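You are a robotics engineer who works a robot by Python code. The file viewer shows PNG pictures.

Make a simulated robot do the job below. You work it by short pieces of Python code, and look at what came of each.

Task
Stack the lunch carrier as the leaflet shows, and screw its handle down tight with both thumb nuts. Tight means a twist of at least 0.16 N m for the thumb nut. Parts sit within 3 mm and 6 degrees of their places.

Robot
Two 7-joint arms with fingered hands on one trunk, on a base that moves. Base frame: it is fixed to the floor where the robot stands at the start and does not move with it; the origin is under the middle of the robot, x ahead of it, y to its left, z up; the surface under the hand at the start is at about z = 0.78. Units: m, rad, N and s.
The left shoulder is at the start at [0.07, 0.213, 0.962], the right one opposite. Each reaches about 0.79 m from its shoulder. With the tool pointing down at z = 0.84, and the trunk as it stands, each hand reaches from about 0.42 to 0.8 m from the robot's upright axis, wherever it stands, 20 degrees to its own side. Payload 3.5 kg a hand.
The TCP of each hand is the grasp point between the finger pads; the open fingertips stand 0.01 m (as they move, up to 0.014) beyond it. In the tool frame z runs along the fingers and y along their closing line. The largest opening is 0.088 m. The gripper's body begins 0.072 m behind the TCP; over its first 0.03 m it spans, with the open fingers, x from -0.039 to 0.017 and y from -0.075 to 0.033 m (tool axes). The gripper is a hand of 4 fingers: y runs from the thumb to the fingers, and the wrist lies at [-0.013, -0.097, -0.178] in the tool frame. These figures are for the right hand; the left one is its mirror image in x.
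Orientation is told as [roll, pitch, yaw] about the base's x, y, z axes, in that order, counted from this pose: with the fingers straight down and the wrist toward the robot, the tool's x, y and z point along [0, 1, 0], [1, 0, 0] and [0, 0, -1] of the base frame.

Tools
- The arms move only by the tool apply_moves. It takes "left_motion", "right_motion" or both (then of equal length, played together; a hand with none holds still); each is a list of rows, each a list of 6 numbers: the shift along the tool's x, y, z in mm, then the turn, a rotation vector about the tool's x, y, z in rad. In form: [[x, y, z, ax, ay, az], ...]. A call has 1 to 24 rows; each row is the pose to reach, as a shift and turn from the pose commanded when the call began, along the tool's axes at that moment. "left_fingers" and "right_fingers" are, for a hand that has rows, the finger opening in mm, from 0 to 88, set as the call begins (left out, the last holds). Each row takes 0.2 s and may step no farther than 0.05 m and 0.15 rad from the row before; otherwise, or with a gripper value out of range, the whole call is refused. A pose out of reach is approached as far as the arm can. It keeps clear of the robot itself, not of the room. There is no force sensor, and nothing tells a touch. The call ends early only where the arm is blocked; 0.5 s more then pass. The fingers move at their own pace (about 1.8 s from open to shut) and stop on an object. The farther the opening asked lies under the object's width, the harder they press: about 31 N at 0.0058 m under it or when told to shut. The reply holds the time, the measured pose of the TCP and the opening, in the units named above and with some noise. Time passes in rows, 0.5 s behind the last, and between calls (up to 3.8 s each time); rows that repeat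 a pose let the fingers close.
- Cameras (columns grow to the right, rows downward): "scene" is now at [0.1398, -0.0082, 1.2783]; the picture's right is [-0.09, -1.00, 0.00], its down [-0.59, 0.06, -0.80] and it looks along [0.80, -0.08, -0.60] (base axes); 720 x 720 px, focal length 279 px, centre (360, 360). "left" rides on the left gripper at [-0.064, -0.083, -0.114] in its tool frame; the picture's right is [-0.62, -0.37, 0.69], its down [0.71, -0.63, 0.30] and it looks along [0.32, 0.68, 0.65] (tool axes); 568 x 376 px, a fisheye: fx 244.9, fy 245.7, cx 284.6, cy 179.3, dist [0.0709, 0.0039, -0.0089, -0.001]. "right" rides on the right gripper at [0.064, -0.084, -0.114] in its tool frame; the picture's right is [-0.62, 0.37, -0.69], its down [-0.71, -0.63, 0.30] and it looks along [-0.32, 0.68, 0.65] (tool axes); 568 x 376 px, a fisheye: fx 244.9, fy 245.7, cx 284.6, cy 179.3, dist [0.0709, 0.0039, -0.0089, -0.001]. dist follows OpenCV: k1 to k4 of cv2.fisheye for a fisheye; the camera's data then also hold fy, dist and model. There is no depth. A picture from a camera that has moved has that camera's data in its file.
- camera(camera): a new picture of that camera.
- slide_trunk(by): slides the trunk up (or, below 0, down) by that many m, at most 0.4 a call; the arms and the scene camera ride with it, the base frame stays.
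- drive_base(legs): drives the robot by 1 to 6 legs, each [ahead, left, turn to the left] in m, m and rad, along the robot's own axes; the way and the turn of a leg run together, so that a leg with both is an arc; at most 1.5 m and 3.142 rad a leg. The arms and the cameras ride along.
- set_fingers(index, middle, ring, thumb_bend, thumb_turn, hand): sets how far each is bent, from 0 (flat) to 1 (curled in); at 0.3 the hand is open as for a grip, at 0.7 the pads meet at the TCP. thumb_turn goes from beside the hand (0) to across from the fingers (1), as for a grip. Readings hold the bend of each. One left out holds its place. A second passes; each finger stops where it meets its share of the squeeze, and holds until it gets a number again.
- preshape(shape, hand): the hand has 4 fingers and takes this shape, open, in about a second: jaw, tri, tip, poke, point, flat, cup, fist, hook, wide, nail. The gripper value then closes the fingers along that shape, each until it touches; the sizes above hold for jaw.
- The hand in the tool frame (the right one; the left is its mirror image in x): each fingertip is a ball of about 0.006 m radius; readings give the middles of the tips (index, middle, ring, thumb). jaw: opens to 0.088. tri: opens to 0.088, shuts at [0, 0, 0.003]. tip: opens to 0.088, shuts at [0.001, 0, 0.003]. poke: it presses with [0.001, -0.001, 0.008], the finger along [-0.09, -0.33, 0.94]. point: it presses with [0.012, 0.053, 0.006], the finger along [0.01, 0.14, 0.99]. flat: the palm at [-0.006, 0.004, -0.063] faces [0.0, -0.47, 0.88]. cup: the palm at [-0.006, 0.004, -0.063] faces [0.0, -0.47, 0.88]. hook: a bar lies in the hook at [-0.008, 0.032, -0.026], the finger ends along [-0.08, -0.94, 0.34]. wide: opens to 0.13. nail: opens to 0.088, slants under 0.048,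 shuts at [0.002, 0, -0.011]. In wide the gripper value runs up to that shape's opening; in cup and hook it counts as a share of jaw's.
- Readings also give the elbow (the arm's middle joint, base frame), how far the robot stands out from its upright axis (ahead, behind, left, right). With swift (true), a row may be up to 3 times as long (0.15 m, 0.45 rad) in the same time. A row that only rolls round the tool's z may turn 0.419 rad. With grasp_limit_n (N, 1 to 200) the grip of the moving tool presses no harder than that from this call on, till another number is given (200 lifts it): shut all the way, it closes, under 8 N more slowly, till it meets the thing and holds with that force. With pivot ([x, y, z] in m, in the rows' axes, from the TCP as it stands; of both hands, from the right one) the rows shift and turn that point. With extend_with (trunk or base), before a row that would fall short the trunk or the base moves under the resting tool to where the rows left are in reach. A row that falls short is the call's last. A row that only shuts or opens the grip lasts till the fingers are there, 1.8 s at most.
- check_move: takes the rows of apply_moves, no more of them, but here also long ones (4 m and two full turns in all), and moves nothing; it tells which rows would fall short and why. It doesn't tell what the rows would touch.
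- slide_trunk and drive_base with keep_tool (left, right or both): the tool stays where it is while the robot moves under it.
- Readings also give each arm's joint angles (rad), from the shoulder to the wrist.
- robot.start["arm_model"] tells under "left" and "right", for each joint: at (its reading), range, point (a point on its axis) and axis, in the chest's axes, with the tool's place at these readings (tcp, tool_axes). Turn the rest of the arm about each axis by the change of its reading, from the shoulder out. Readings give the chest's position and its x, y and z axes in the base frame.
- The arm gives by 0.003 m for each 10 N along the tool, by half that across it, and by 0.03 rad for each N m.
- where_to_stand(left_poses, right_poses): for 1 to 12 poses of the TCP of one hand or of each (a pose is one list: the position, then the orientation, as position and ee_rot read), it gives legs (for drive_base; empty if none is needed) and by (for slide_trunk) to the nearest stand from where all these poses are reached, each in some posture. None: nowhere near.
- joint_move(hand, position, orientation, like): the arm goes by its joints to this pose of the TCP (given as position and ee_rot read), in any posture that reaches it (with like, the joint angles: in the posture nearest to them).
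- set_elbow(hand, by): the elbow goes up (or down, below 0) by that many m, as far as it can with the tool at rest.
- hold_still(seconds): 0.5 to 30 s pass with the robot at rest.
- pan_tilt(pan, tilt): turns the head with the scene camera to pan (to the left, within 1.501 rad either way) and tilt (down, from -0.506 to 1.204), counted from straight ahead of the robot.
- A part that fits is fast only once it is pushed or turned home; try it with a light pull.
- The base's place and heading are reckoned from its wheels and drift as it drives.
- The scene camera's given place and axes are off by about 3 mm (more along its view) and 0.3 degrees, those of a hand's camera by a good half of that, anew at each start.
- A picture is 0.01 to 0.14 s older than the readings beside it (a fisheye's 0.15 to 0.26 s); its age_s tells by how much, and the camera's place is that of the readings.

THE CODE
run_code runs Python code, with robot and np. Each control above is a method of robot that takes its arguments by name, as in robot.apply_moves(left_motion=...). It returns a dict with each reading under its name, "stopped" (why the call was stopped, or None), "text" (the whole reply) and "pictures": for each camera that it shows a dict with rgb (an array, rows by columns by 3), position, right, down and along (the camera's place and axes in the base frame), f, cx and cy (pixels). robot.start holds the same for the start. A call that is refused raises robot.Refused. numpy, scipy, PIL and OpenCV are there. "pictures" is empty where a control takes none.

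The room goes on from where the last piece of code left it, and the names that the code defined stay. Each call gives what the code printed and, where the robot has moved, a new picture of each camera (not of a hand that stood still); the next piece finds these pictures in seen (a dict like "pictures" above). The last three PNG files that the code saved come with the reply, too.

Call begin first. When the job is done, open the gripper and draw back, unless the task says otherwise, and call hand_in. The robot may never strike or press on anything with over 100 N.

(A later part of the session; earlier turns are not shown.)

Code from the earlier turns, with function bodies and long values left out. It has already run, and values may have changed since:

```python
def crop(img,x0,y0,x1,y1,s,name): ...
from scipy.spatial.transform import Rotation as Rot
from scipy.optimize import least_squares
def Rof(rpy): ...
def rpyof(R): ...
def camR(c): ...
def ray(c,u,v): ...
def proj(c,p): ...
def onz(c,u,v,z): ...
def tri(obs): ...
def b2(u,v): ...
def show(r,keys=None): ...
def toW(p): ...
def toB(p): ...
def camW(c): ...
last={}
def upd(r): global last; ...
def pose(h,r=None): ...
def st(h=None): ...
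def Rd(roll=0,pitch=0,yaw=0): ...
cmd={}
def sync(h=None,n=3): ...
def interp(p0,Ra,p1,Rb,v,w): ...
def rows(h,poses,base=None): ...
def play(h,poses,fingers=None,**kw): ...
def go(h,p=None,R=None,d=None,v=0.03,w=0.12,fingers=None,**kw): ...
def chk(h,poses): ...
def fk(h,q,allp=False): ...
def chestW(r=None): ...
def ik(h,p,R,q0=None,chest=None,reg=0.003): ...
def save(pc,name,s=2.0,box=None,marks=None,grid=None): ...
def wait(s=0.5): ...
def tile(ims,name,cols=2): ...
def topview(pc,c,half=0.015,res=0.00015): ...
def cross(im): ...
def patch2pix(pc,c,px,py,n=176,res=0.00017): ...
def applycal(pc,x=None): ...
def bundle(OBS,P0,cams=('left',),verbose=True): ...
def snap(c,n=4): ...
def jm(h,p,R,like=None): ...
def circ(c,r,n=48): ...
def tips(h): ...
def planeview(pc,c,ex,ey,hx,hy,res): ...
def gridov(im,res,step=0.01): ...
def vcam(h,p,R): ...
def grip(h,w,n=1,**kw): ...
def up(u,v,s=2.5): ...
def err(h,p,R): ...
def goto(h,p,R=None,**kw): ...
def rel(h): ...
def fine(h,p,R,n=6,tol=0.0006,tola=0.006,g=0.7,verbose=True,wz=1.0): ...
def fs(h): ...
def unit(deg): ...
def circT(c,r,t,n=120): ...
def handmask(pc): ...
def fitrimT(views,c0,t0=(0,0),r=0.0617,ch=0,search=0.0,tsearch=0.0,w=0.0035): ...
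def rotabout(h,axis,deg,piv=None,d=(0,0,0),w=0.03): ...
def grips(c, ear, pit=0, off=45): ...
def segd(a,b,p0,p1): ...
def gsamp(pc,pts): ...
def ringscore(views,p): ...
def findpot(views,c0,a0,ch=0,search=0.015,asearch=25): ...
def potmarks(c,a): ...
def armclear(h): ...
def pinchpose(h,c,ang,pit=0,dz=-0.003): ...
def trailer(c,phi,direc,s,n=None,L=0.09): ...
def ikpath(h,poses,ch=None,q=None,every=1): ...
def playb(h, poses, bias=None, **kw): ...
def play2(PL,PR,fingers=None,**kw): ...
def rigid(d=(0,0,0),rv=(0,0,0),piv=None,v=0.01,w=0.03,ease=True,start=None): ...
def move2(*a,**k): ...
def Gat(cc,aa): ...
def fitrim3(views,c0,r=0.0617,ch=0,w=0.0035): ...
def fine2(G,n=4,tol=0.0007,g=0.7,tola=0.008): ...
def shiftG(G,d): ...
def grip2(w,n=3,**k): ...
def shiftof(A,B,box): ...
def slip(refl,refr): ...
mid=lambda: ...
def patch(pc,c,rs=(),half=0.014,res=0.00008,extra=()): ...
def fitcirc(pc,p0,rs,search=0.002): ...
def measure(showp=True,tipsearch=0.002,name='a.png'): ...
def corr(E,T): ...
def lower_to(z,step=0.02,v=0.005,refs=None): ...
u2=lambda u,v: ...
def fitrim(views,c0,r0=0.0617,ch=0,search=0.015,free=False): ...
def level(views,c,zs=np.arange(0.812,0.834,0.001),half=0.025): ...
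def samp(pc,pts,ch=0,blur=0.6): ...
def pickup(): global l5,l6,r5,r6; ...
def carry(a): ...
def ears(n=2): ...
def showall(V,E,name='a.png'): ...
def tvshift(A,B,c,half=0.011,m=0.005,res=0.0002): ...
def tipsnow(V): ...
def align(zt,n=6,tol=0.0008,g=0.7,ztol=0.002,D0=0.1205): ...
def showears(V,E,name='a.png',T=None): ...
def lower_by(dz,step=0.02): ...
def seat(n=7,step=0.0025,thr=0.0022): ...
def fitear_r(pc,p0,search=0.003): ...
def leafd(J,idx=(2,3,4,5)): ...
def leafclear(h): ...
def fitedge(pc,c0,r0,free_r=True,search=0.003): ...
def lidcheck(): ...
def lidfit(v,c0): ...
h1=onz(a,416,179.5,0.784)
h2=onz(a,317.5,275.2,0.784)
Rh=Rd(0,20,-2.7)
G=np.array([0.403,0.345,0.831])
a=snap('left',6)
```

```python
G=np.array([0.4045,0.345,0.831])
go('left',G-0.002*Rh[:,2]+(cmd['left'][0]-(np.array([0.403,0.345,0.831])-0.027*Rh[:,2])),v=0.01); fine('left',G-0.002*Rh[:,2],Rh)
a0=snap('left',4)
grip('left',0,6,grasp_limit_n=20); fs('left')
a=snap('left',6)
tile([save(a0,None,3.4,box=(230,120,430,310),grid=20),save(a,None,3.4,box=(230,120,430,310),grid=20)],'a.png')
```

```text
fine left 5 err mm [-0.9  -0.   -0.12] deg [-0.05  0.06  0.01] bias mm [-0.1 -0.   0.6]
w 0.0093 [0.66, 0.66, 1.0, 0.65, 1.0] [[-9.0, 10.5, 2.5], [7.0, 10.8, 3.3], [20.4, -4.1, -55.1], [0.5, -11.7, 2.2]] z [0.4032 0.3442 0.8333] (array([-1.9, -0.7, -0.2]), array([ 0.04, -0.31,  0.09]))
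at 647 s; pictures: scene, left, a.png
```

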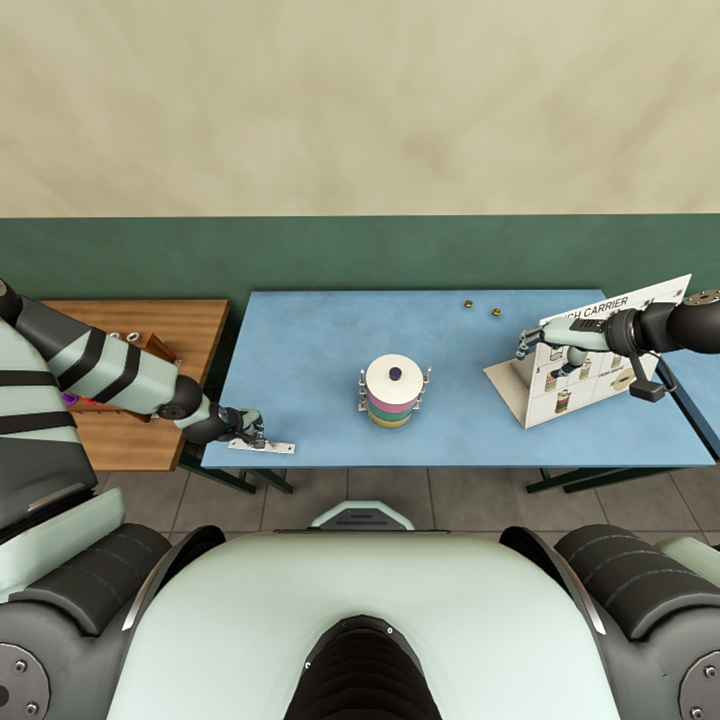

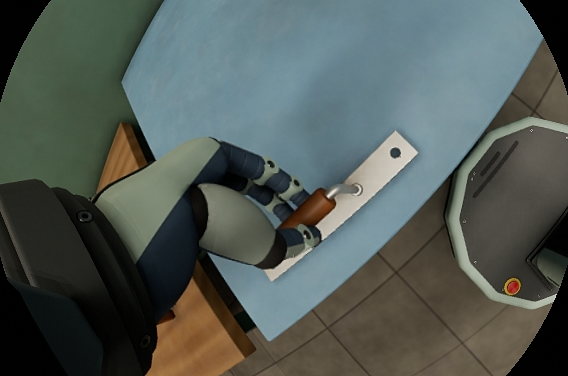

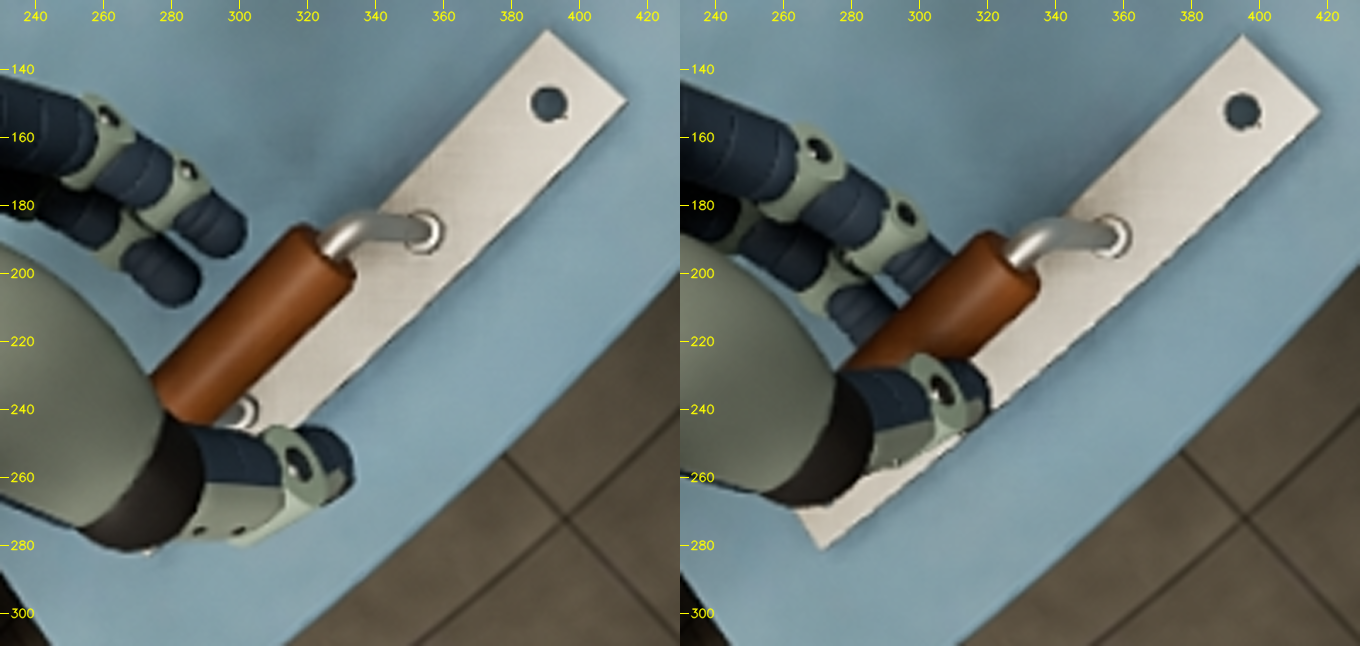

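```python
go('left',d=(0.005,0,0.03),v=0.008); fs('left')
go('left',(0.46,0.30,0.95),v=0.02); go('left',(0.50,0.22,1.07),v=0.02); fs('left')
a=snap('left',6)
save(a,'a.png',5,box=(230,120,430,310),grid=20)
```

```text
w 0.0093 [0.66, 0.66, 1.0, 0.65, 1.0] [[-9.0, 10.5, 2.5], [7.0, 10.8, 3.3], [20.4, -4.1, -55.1], [0.5, -11.7, 2.2]] z [0.4087 0.3442 0.8644] (array([-1.4, -0.7,  0.9]), array([ 0.04, -0.31,  0.09]))
w 0.0094 [0.66, 0.67, 1.0, 0.65, 1.0] [[-6.3, 11.4, 3.5], [5.4, 9.8, 2.9], [21.1, -2.5, -55.1], [-1.7, -12.7, 2.3]] z [0.5005 0.2175 1.0715] (array([ 0.5, -2.5,  1.5]), array([ 0.04, -0.31,  0.09]))
at 652 s; pictures: scene, left, a.png
```

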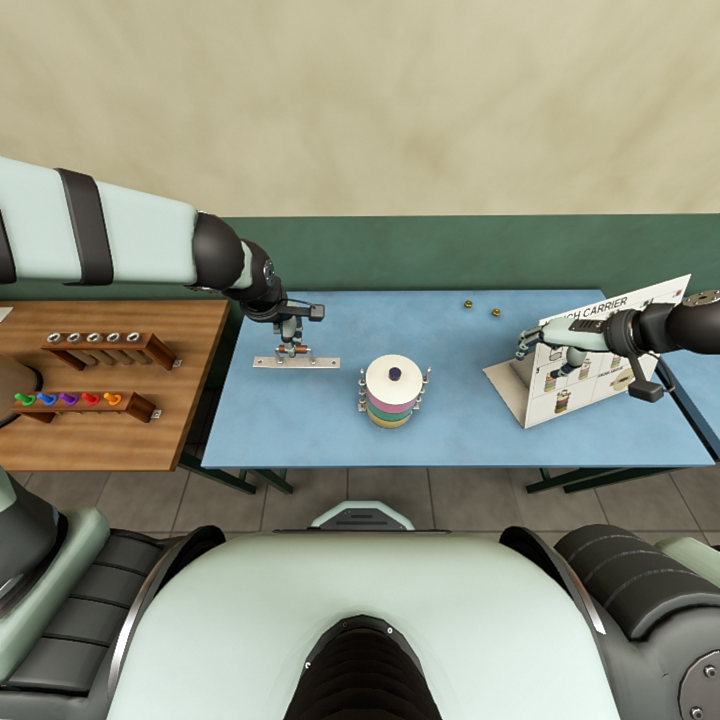

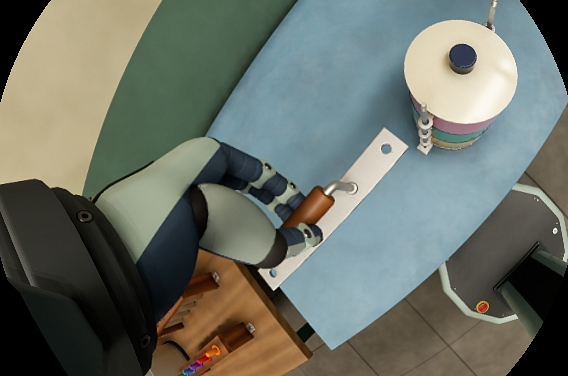

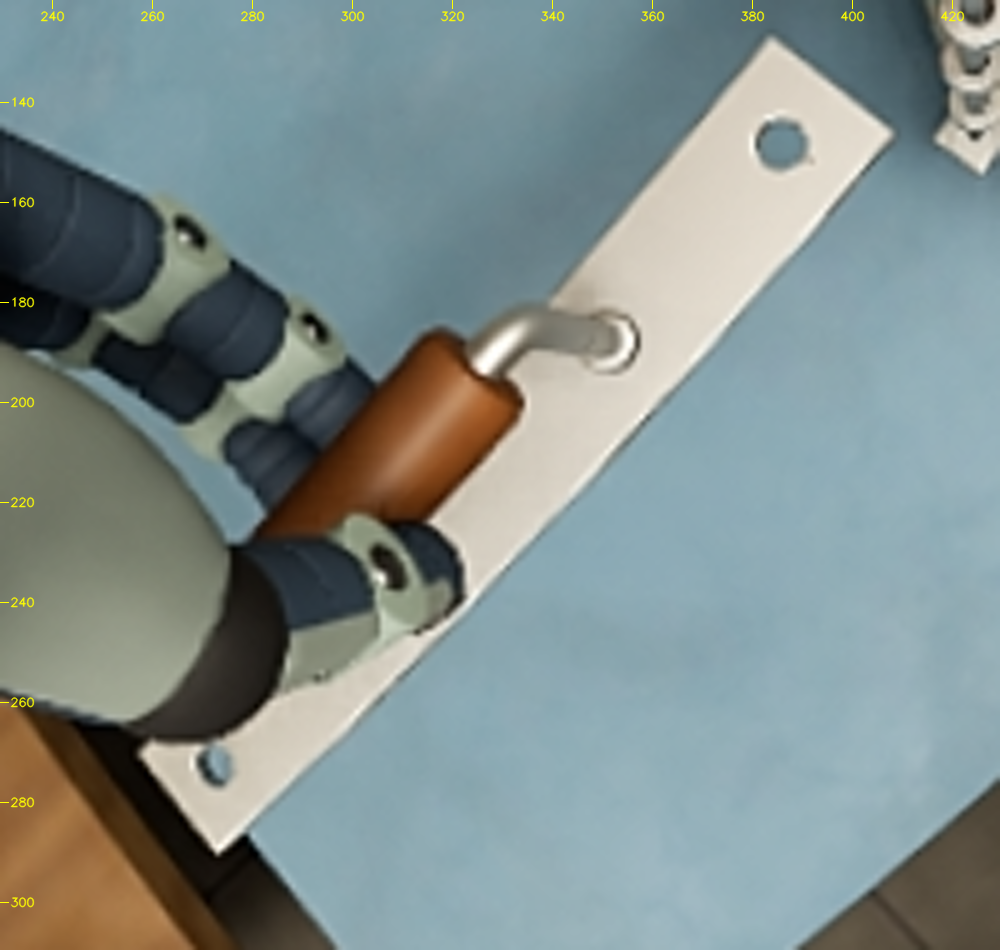

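```python
go('left',(0.511,0.021,1.07),v=0.02); fs('left')
go('right',(0.49,-0.15,1.00),Rd(0,0,70)); print(leafclear('right'),armclear('right'))
st()
a=snap('left',6); b=snap('right',6)
save(a,'a.png',5,box=(230,110,430,310),grid=10)
save(b,'b.png',4,box=(120,0,380,230),grid=10)
```

```text
w 0.0089 [0.66, 0.66, 1.0, 0.65, 1.0] [[-6.4, 9.9, 3.3], [9.0, 11.2, 3.3], [21.1, -2.5, -55.1], [1.2, -10.3, 1.5]] z [0.5118 0.0208 1.0695] (array([ 0.8, -0.2, -0.5]), array([ 0.04, -0.31,  0.09]))
0.152 0.228
left [0.5112 0.0194 1.0689] rpy deg [ 0.17 19.82 -2.75] w 0.009 q [2.585, -0.243, 0.841, 1.691, 0.567, -0.585, 0.365]
right [ 0.4898 -0.1486  1.0018] rpy deg [-0.11  0.34 70.13] w 0.0449 q [1.899, 1.318, 1.351, 2.087, 1.007, -0.368, -1.885]
t 656.1 stopped None chest [0.0863 0.092  1.1998]
at 656 s; pictures: scene, right, left, a.png, b.png
```

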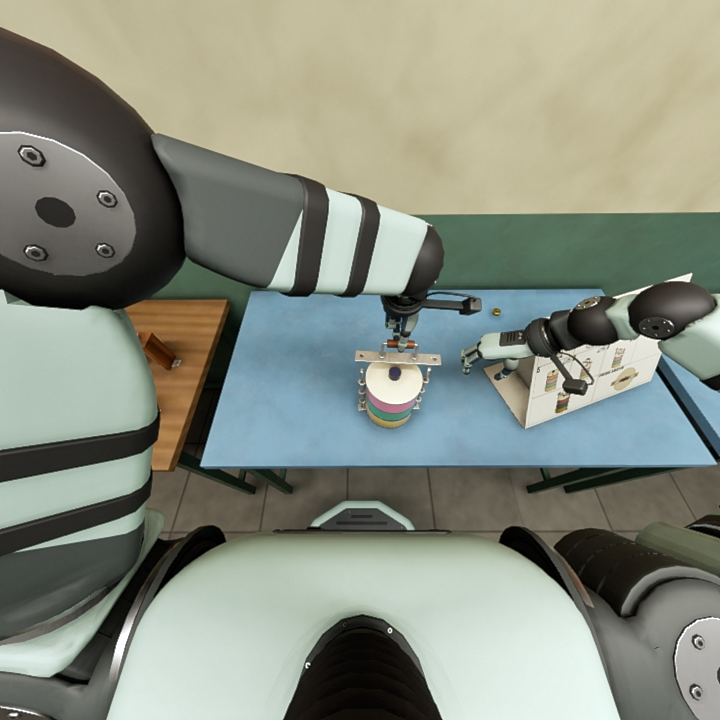

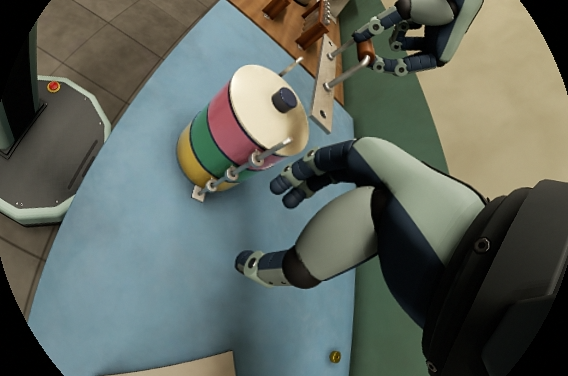

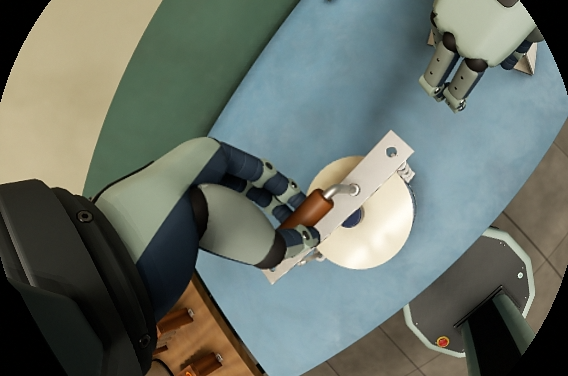

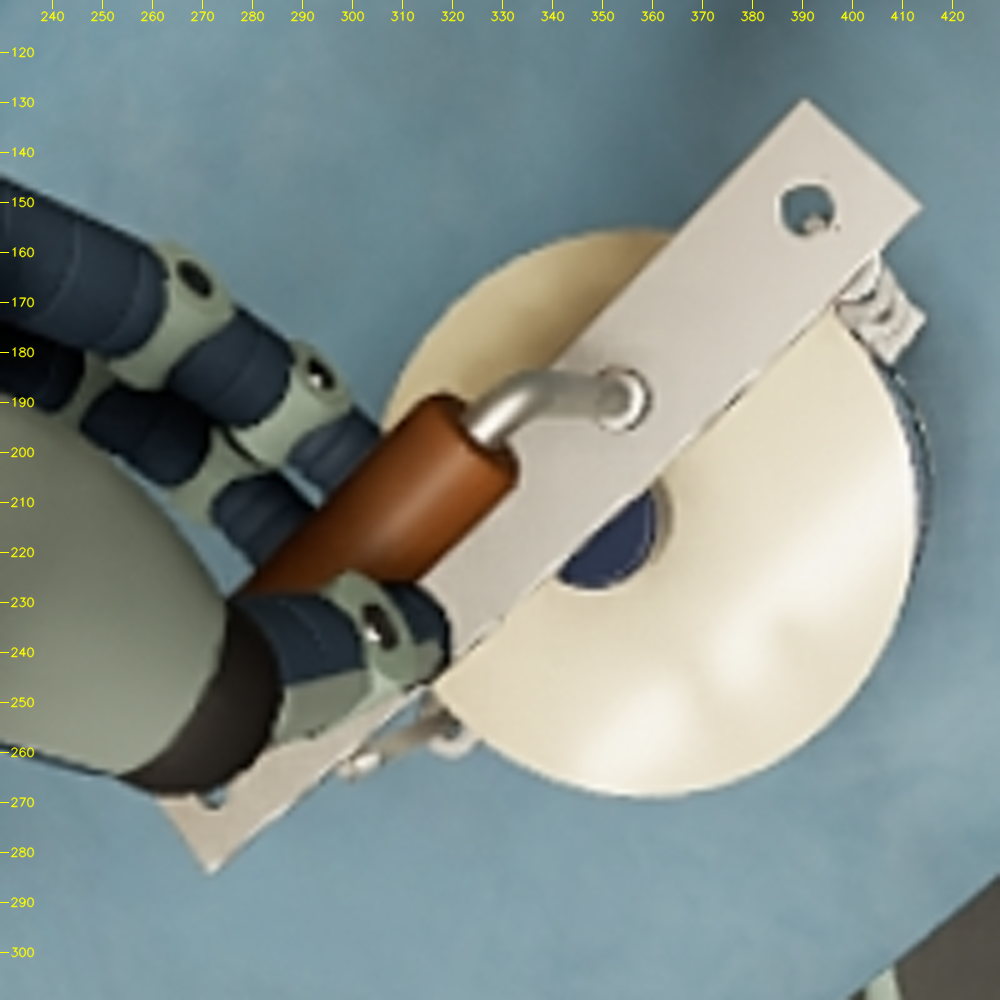

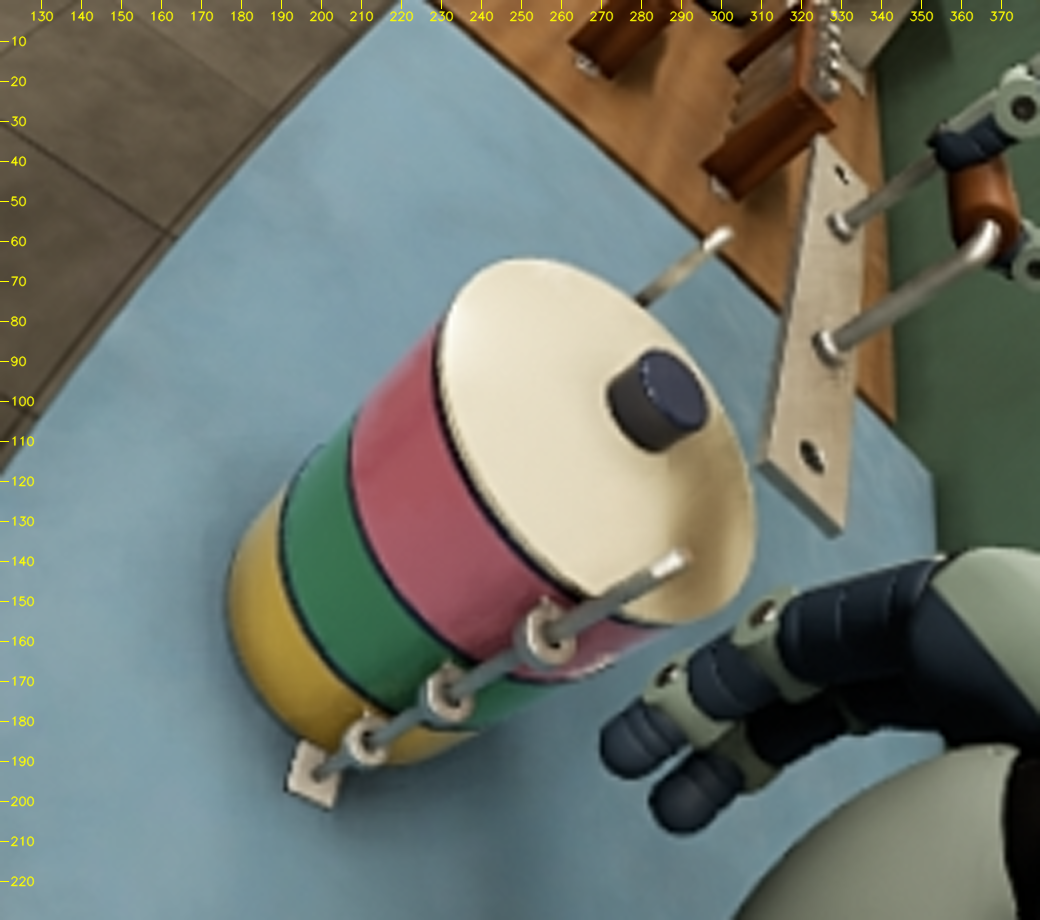

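```python
def holepx(pc,u0,v0,r=9):
    g=pc['rgb'].astype(float); u0=int(round(u0)); v0=int(round(v0))
    w=g[v0-r:v0+r+1,u0-r:u0+r+1,0]; m=np.clip(np.percentile(w,80)-w-25,0,40)
    Y,X=np.mgrid[-r:r+1,-r:r+1]; m=m*(X**2+Y**2<=r*r)
    return np.round([u0+(m*X).sum()/m.sum(),v0+(m*Y).sum()/m.sum()],2)
ims=[]
for i in range(8):
    wait(0.5); v=snap('left',1); print(last['time'],holepx(v,390,151),last['left_width'],(np.array(last['left_fingertips'])*1000).round(1)[[0,1,3]].tolist())
    ims.append(save(v,None,1.7,box=(230,110,430,310)))
tile(ims,'a.png',4)
```

```text
656.6 [390.84 151.38] 0.009 [[-6.4, 9.9, 3.3], [9.0, 11.2, 3.3], [1.2, -10.3, 1.5]]
657.1 [390.84 151.42] 0.009 [[-6.4, 9.9, 3.3], [9.0, 11.2, 3.3], [1.2, -10.3, 1.5]]
657.6 [390.83 151.36] 0.009 [[-6.4, 9.9, 3.3], [9.0, 11.2, 3.3], [1.2, -10.3, 1.5]]
658.1 [390.85 151.43] 0.009 [[-6.4, 9.9, 3.3], [9.0, 11.2, 3.3], [1.2, -10.3, 1.5]]
658.7 [390.84 151.39] 0.009 [[-6.4, 9.9, 3.3], [9.0, 11.2, 3.3], [1.2, -10.3, 1.5]]
659.2 [390.85 151.43] 0.009 [[-6.4, 9.9, 3.3], [9.0, 11.2, 3.3], [1.2, -10.3, 1.5]]
659.7 [390.84 151.41] 0.009 [[-6.4, 9.9, 3.3], [9.0, 11.2, 3.3], [1.2, -10.3, 1.5]]
660.2 [390.85 151.4 ] 0.009 [[-6.4, 9.9, 3.3], [9.0, 11.2, 3.3], [1.2, -10.3, 1.5]]
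at 660 s; pictures: scene, a.png
```

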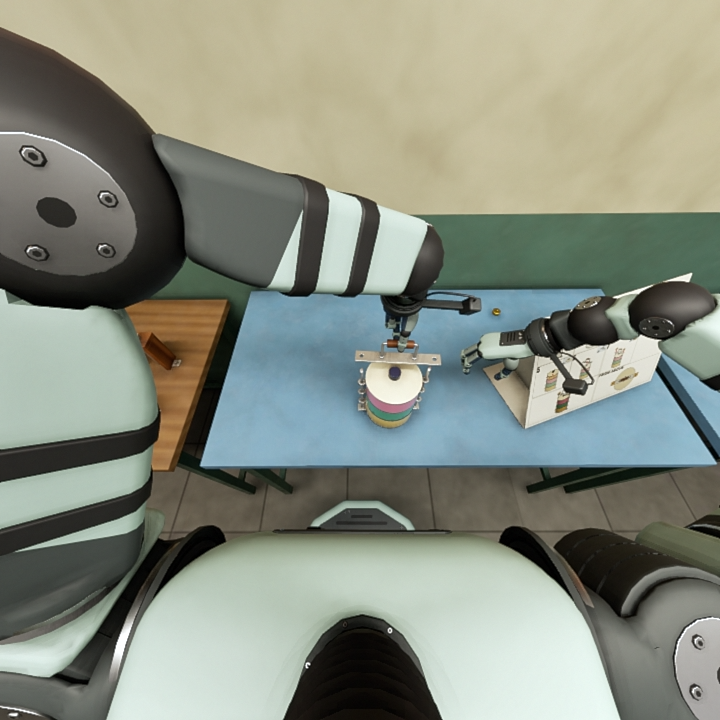

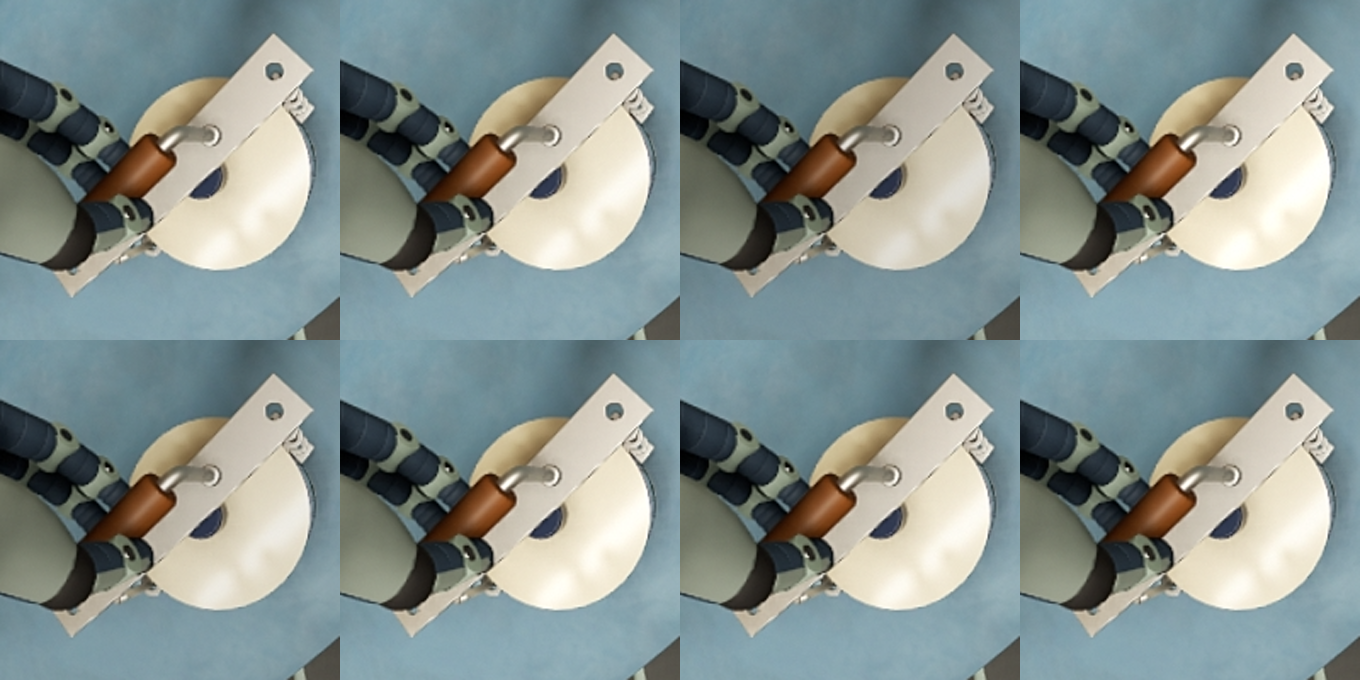

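```python
TL=np.array([0.5100,0.0942,0.9795]); TR=np.array([0.5120,-0.0512,0.9795]); KN=np.array([0.511,0.0214,0.966])
# bar frame: axes like W when in place (x ahead, y left), origin centre of top face
BP={'hR':[0,-0.0725,0],'hL':[0,0.0725,0],'fR':[0,-0.033,0.001],'fL':[0,0.033,0.001],
    'cRF':[0.0125,-0.0845,0],'cRN':[-0.0125,-0.0845,0],'cLF':[0.0125,0.0845,0],'cLN':[-0.0125,0.0845,0]}
def fitbar(obs,stat,x0,free=False):
    cams=list({id(o[0]):o[0] for o in obs}.values()); ix={id(c):i for i,c in enumerate(cams)}
    def f(x):
        Rb=Rot.from_rotvec(x[3:6]).as_matrix(); r=[]
        k=x[-3:]
        for c,n,u,v in obs:
            p=np.array(BP[n],float)
            if n[0]=='c': p=p+np.sign(p)*[k[0],k[1],0]
            if n[0]=='f': p=p+np.sign(p)*[0,k[2],0]
            r+=list(proj(c,x[:3]+Rb@p+x[6+3*ix[id(c)]:9+3*ix[id(c)]])-[u,v])
        for c,p,u,v in stat:
            r+=list(proj(c,p+x[6+3*ix[id(c)]:9+3*ix[id(c)]])-[u,v])
        return np.r_[r,x[6:-3]/0.004,k/(0.005 if free else 0.0001)]
    s=least_squares(f,np.r_[x0,np.zeros(3+3*len(cams)+3)])
    x=s.x; Rb=Rot.from_rotvec(x[3:6]).as_matrix()
    print('pos',x[:3].round(4),'rot deg',np.degrees(x[3:6]).round(2),'camoff',(x[6:-3]*1000).round(1),'k',(x[-3:]*1000).round(1))
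    print('res',s.fun[:2*(len(obs)+len(stat))].round(1))
    print('hL-tip',((x[:3]+Rb@BP['hL']-TL)*1000).round(1),'hR-tip',((x[:3]+Rb@BP['hR']-TR)*1000).round(1))
    return x
obs=[(a,'cRF',390.6,129.2),(a,'cRN',414,150.8),(a,'cLN',271.8,284.5),(a,'hR',391,151.5),(a,'fR',353.5,189.3),
     (b,'cRN',311.5,114.5),(b,'cRF',330.5,132.5),(b,'cLN',324.5,33.5),(b,'cLF',337.5,46),(b,'hR',322.7,113.7),(b,'hL',330,43.3),(b,'fR',326.5,86.3),(b,'fL',330,56)]
stat=[(a,TL,298.5,262.7),(a,TR,392.5,155),(b,TR,290.3,139.3),(b,TL,301.3,57.7),(b,KN,287.8,97.2)]
x=fitbar(obs,stat,[0.511,0.021,1.02],True)
```

```text
pos [0.5114 0.0217 1.0234] rot deg [-0.12 -2.75 -3.92] camoff [-1.   0.1 -1.3 -1.  -1.8 -0.2] k [-0.5  0.  -0.9]
res [-0.1 -0.2  0.1  0.1 -0.6 -0.5  0.1 -0.   0.1  0.1 -0.2 -0.2  0.5 -0.3 -0.  -0.7 -0.8 -0.2 -0.1  0.3  0.4 -0.3 -0.   0.5 -0.4  0.5 -0.3 -0.3  0.5
  0.6 -0.3 -0.3  0.4  0.7  0.7  0. ]
hL-tip [ 6.4 -0.2 43.9] hR-tip [-5.6  0.6 43.9]
at 660 s; pictures: none, as the robot has not moved
```

```python
for k in BP:
    if k[0]=='c': BP[k][0]=np.sign(BP[k][0])*0.012
    if k[0]=='f': BP[k][1]=np.sign(BP[k][1])*0.0321
def barmove(x,zgap,g=1.0,dxy=(0,0)):
    Rb=Rot.from_rotvec(x[3:6]); Rt=Rot.from_euler('z',0.79,degrees=True)
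    rv=(Rt*Rb.inv()).as_rotvec()*g; Q=Rot.from_rotvec(rv).as_matrix()
    tgt=(TL+TR)/2+[dxy[0],dxy[1],zgap]
    p0,R0=cmd['left']; p1=tgt+Q@(p0-x[:3]); print('move',((p1-p0)*1000).round(1),np.degrees(rv).round(2))
    go('left',p1,Q@R0,v=0.006,w=0.02)
barmove(x,0.018); wait(0.5); fs('left')
a=snap('left',6); b=snap('right',6)
save(a,'a.png',5,box=(230,110,430,310),grid=10)
save(b,'b.png',7,box=(240,20,370,160),grid=10)
```

```text
move [  1.9  -0.2 -26. ] [0.1  2.75 4.71]
w 0.009 [0.66, 0.66, 1.0, 0.65, 1.0] [[-6.4, 9.9, 3.3], [9.0, 11.2, 3.3], [21.1, -2.5, -55.1], [1.2, -10.3, 1.5]] z [0.5133 0.0196 1.0441] (array([ 0.5, -1.2,  0.1]), array([-0.29,  0.02, -0.1 ]))
at 663 s; pictures: scene, left, a.png, b.png
```

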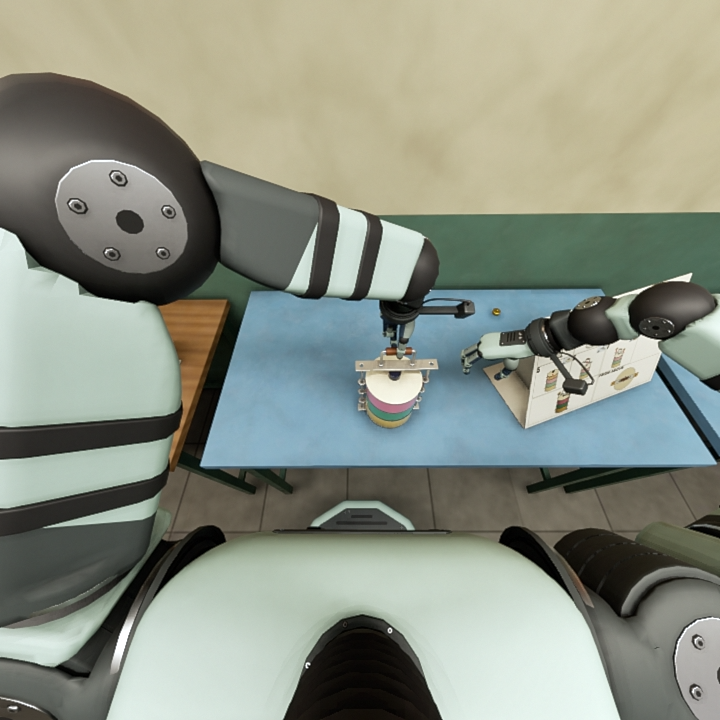

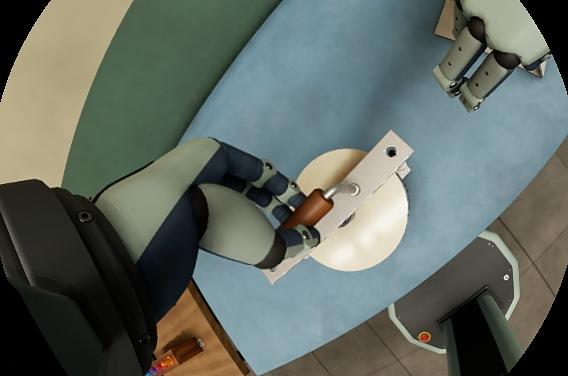

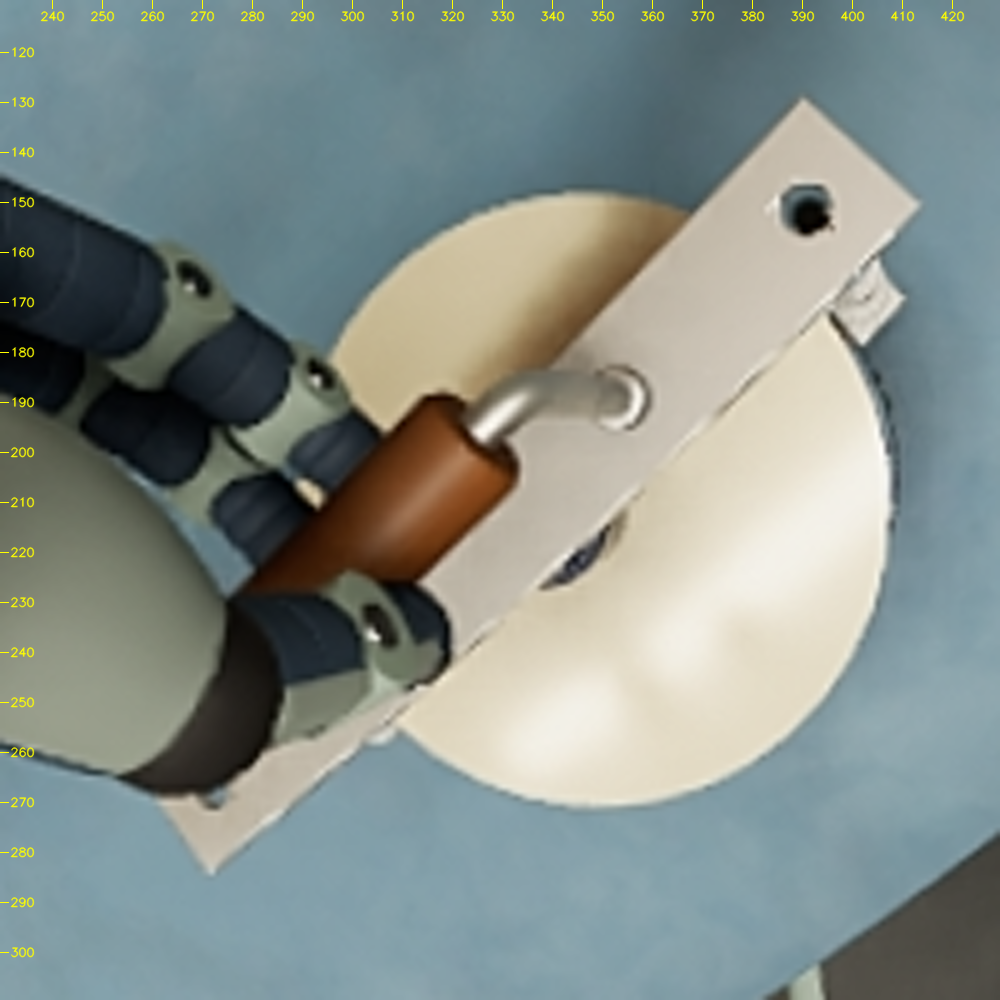

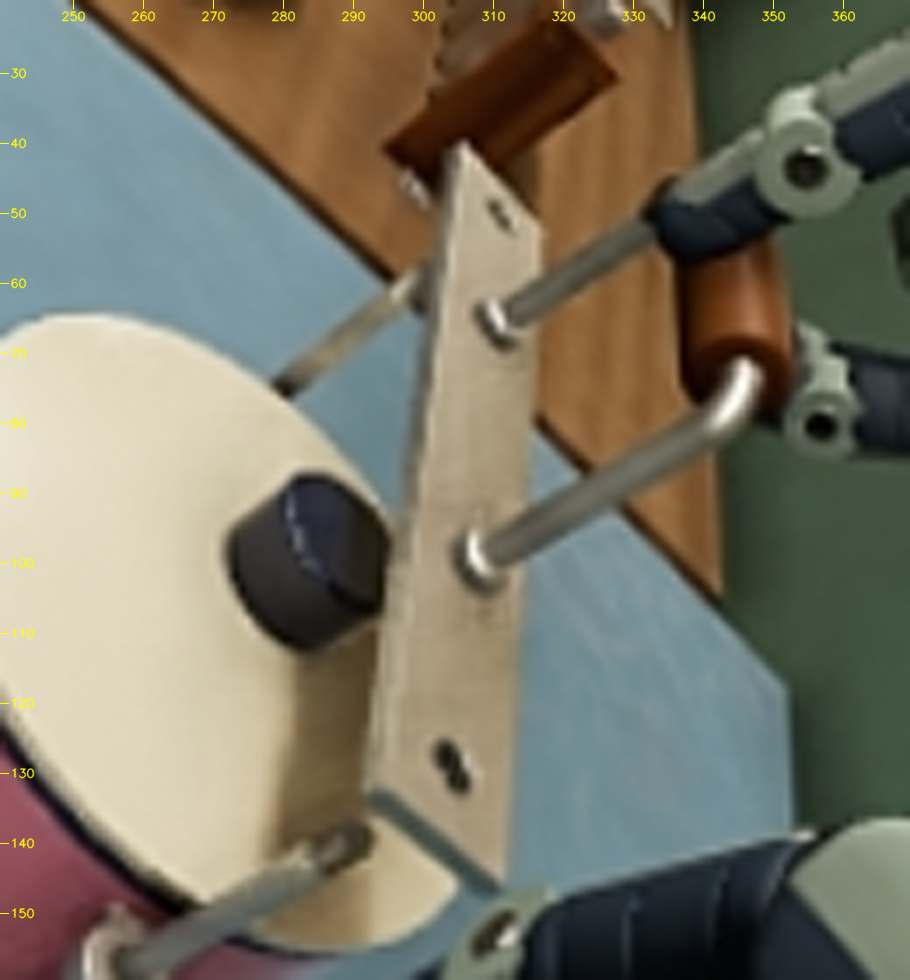

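```python
obsL=lambda a:[(a,'cRF',390.3,129.0),(a,'cRN',413.7,150.5),(a,'cLN',271.8,284.5),(a,'hR',390.7,151.4),(a,'fR',353.3,189.3)]
obs=obsL(a)+[(b,'cRN',293.7,131.8),(b,'cRF',311.7,146.3),(b,'cLN',305.5,39.7),(b,'cLF',317,52.3),(b,'hR',304,129.2),(b,'hL',311.2,50.2),(b,'fR',308.3,99.3),(b,'fL',311.2,65.3)]
stat=[(a,TR,391.3,152.6),(b,TR,289.9,139.4),(b,TL,301.1,57.7),(b,KN,287.7,97.2)]
x=fitbar(obs,stat,[0.511,0.021,1.0])
e,_=fitedge(a,[0.511,0.021,0.941],0.0635,False,0.005); print(e)
```

```text
pos [0.5094 0.0215 0.9987] rot deg [-0.49  1.29  0.73] camoff [ 0.7  1.1 -1.5 -0.3 -1.8 -0.4] k [ 0. -0. -0.]
res [-0.1 -0.1  0.1  0.1 -0.6 -0.5  0.1 -0.1  0.   0.   0.2 -0.3  0.3  0.  -0.  -0.3  0.2 -0.6  0.2 -0.1 -0.1 -0.4 -0.8  0.5 -0.8  0.3  0.4  0.6 -0.1
 -0.2  0.3  0.8  0.7  0.1]
hL-tip [-1.5 -0.2 18.6] hR-tip [-1.6  0.2 19.9]
[0.5111 0.0223 0.0635]
at 663 s; pictures: none, as the robot has not moved
```

```python
barmove(x,0.0065,g=0.7,dxy=(-0.0003,0)); wait(0.5); fs('left')
a=snap('left',6); b=snap('right',6)
tile([save(a,None,10,box=(365,120,425,180),grid=10),save(a,None,10,box=(250,240,310,300),grid=10)],'a.png')
save(b,'b.png',7,box=(240,20,370,160),grid=10)
```

```text
move [  0.6  -0.3 -12.7] [ 0.35 -0.9   0.04]
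w 0.0089 [0.66, 0.67, 1.0, 0.65, 1.0] [[-6.4, 9.9, 3.3], [8.3, 10.0, 2.8], [21.1, -2.5, -55.1], [-0.5, -12.6, 2.0]] z [0.5121 0.0196 1.0332] (array([-1.4, -0.9,  1.8]), array([ 0.03,  0.02, -0.13]))
at 664 s; pictures: scene, left, a.png, b.png
```

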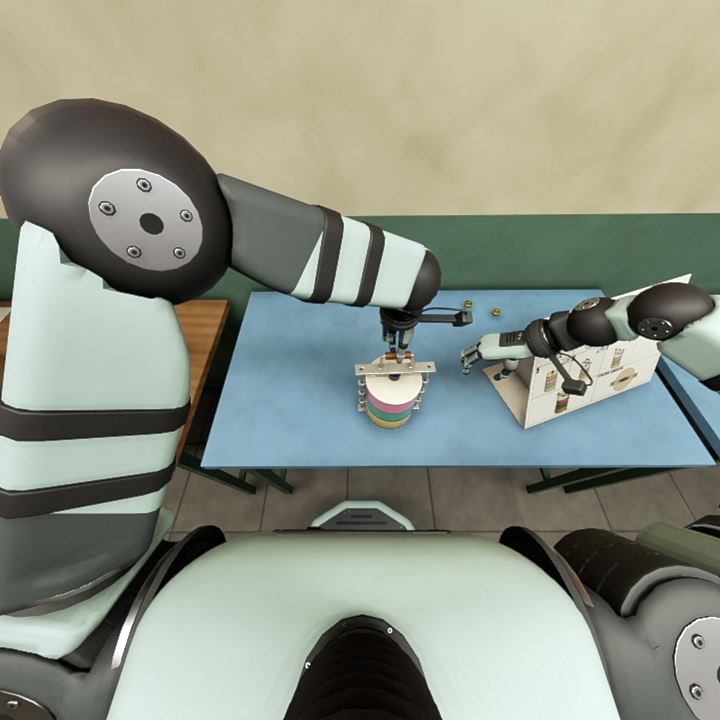

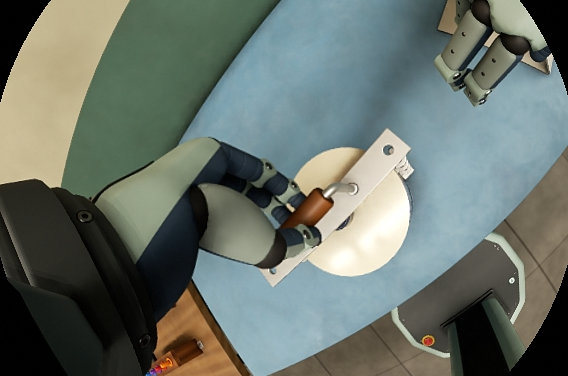

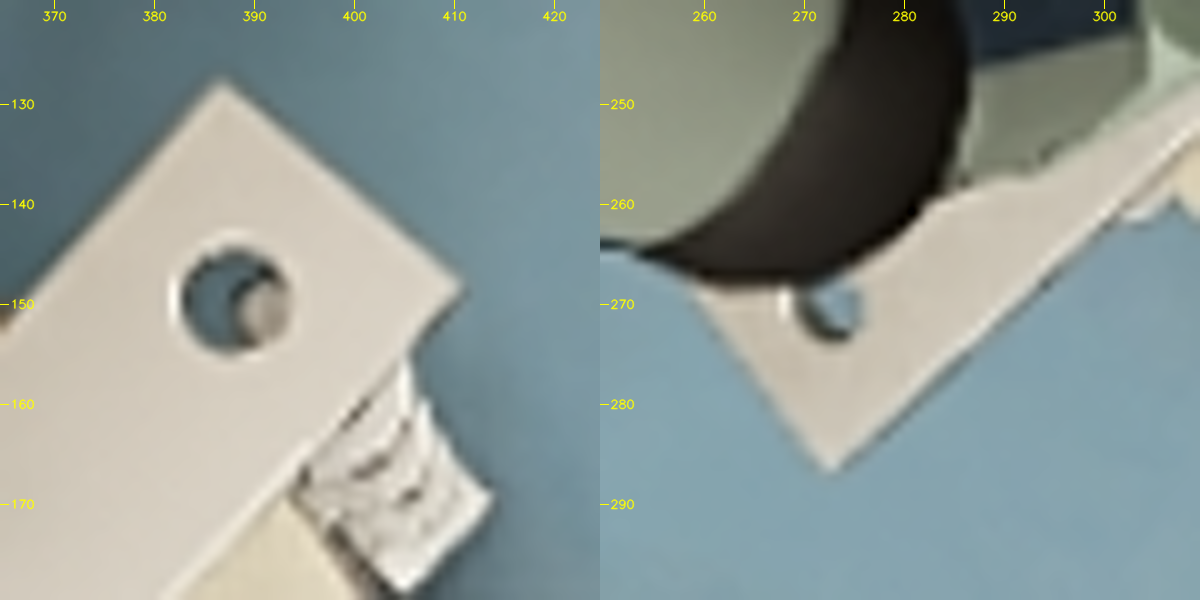

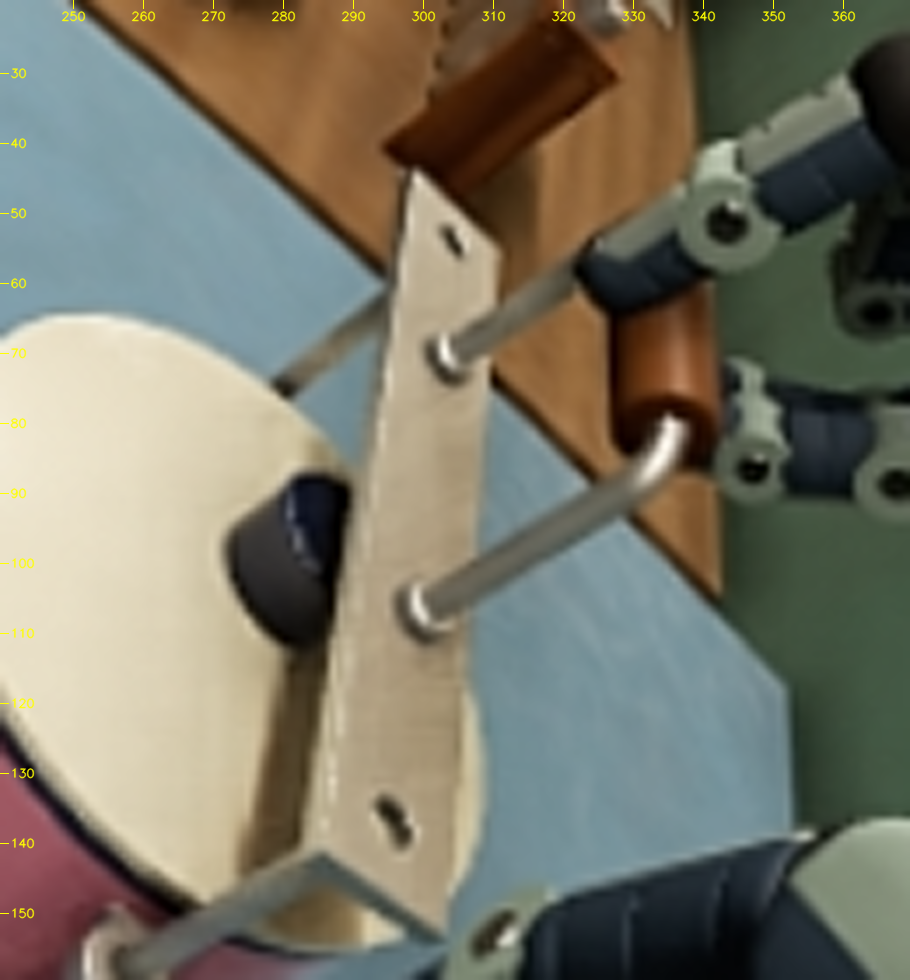

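```python
obs=[(a,'cRF',386.8,127.2),(a,'cRN',411,148.6),(a,'cLN',272.7,287),(a,'hR',388,149.5),(a,'hL',272.5,270.5)]+[(b,'cRN',286,140.3),(b,'cRF',303,153),(b,'cLN',298.8,43),(b,'cLF',311,55),(b,'hR',295.7,136.7),(b,'hL',304.1,53.8),(b,'fR',300,106.5),(b,'fL',303.7,70.3)]
stat=[(a,TR,391,151),(b,TR,289.9,139.4),(b,TL,301.1,57.7),(b,KN,287.7,97.2)]
x=fitbar(obs,stat,[0.511,0.021,0.99])
e,_=fitedge(a,[0.511,0.021,0.941],0.0635,False,0.005); print(e)
```

```text
pos [0.5103 0.0221 0.9867] rot deg [0.62 1.1  2.6 ] camoff [ 0.8  1.1 -1.4 -0.3 -1.9 -0.4] k [ 0. -0.  0.]
res [ 0.   0.3  0.  -0.5 -0.4  0.2  0.2  0.1 -0.2 -0.6 -0.4 -0.2  0.5  0.1 -0.  -0.  -0.4 -0.3  0.2 -0.   0.2 -0.3 -0.3  0.  -0.5  0.2  0.4  0.5 -0.1
 -0.2  0.3  0.7  0.6  0.1]
hL-tip [-3.   0.3  8. ] hR-tip [1.6 0.9 6.3]
[0.5111 0.0221 0.0635]
at 664 s; pictures: none, as the robot has not moved
```

```python
barmove(x,0.0055,g=1.0,dxy=(0,0)); wait(0.5); fs('left')
a=snap('left',6); b=snap('right',6)
tile([save(a,None,10,box=(365,120,425,180),grid=10),save(a,None,10,box=(250,240,310,300),grid=10)],'a.png')
save(b,'b.png',7,box=(240,20,370,160),grid=10)
```

```text
move [-0.2 -0.2 -1.6] [-0.61 -1.11 -1.81]
w 0.0091 [0.66, 0.67, 1.0, 0.65, 1.0] [[-6.4, 9.9, 3.3], [7.0, 9.8, 3.3], [21.1, -2.5, -55.1], [-0.5, -12.6, 2.0]] z [0.5121 0.0215 1.0306] (array([-1.1,  1.2,  0.8]), array([ 0.07, -0.09,  0.03]))
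at 665 s; pictures: scene, a.png, b.png
```

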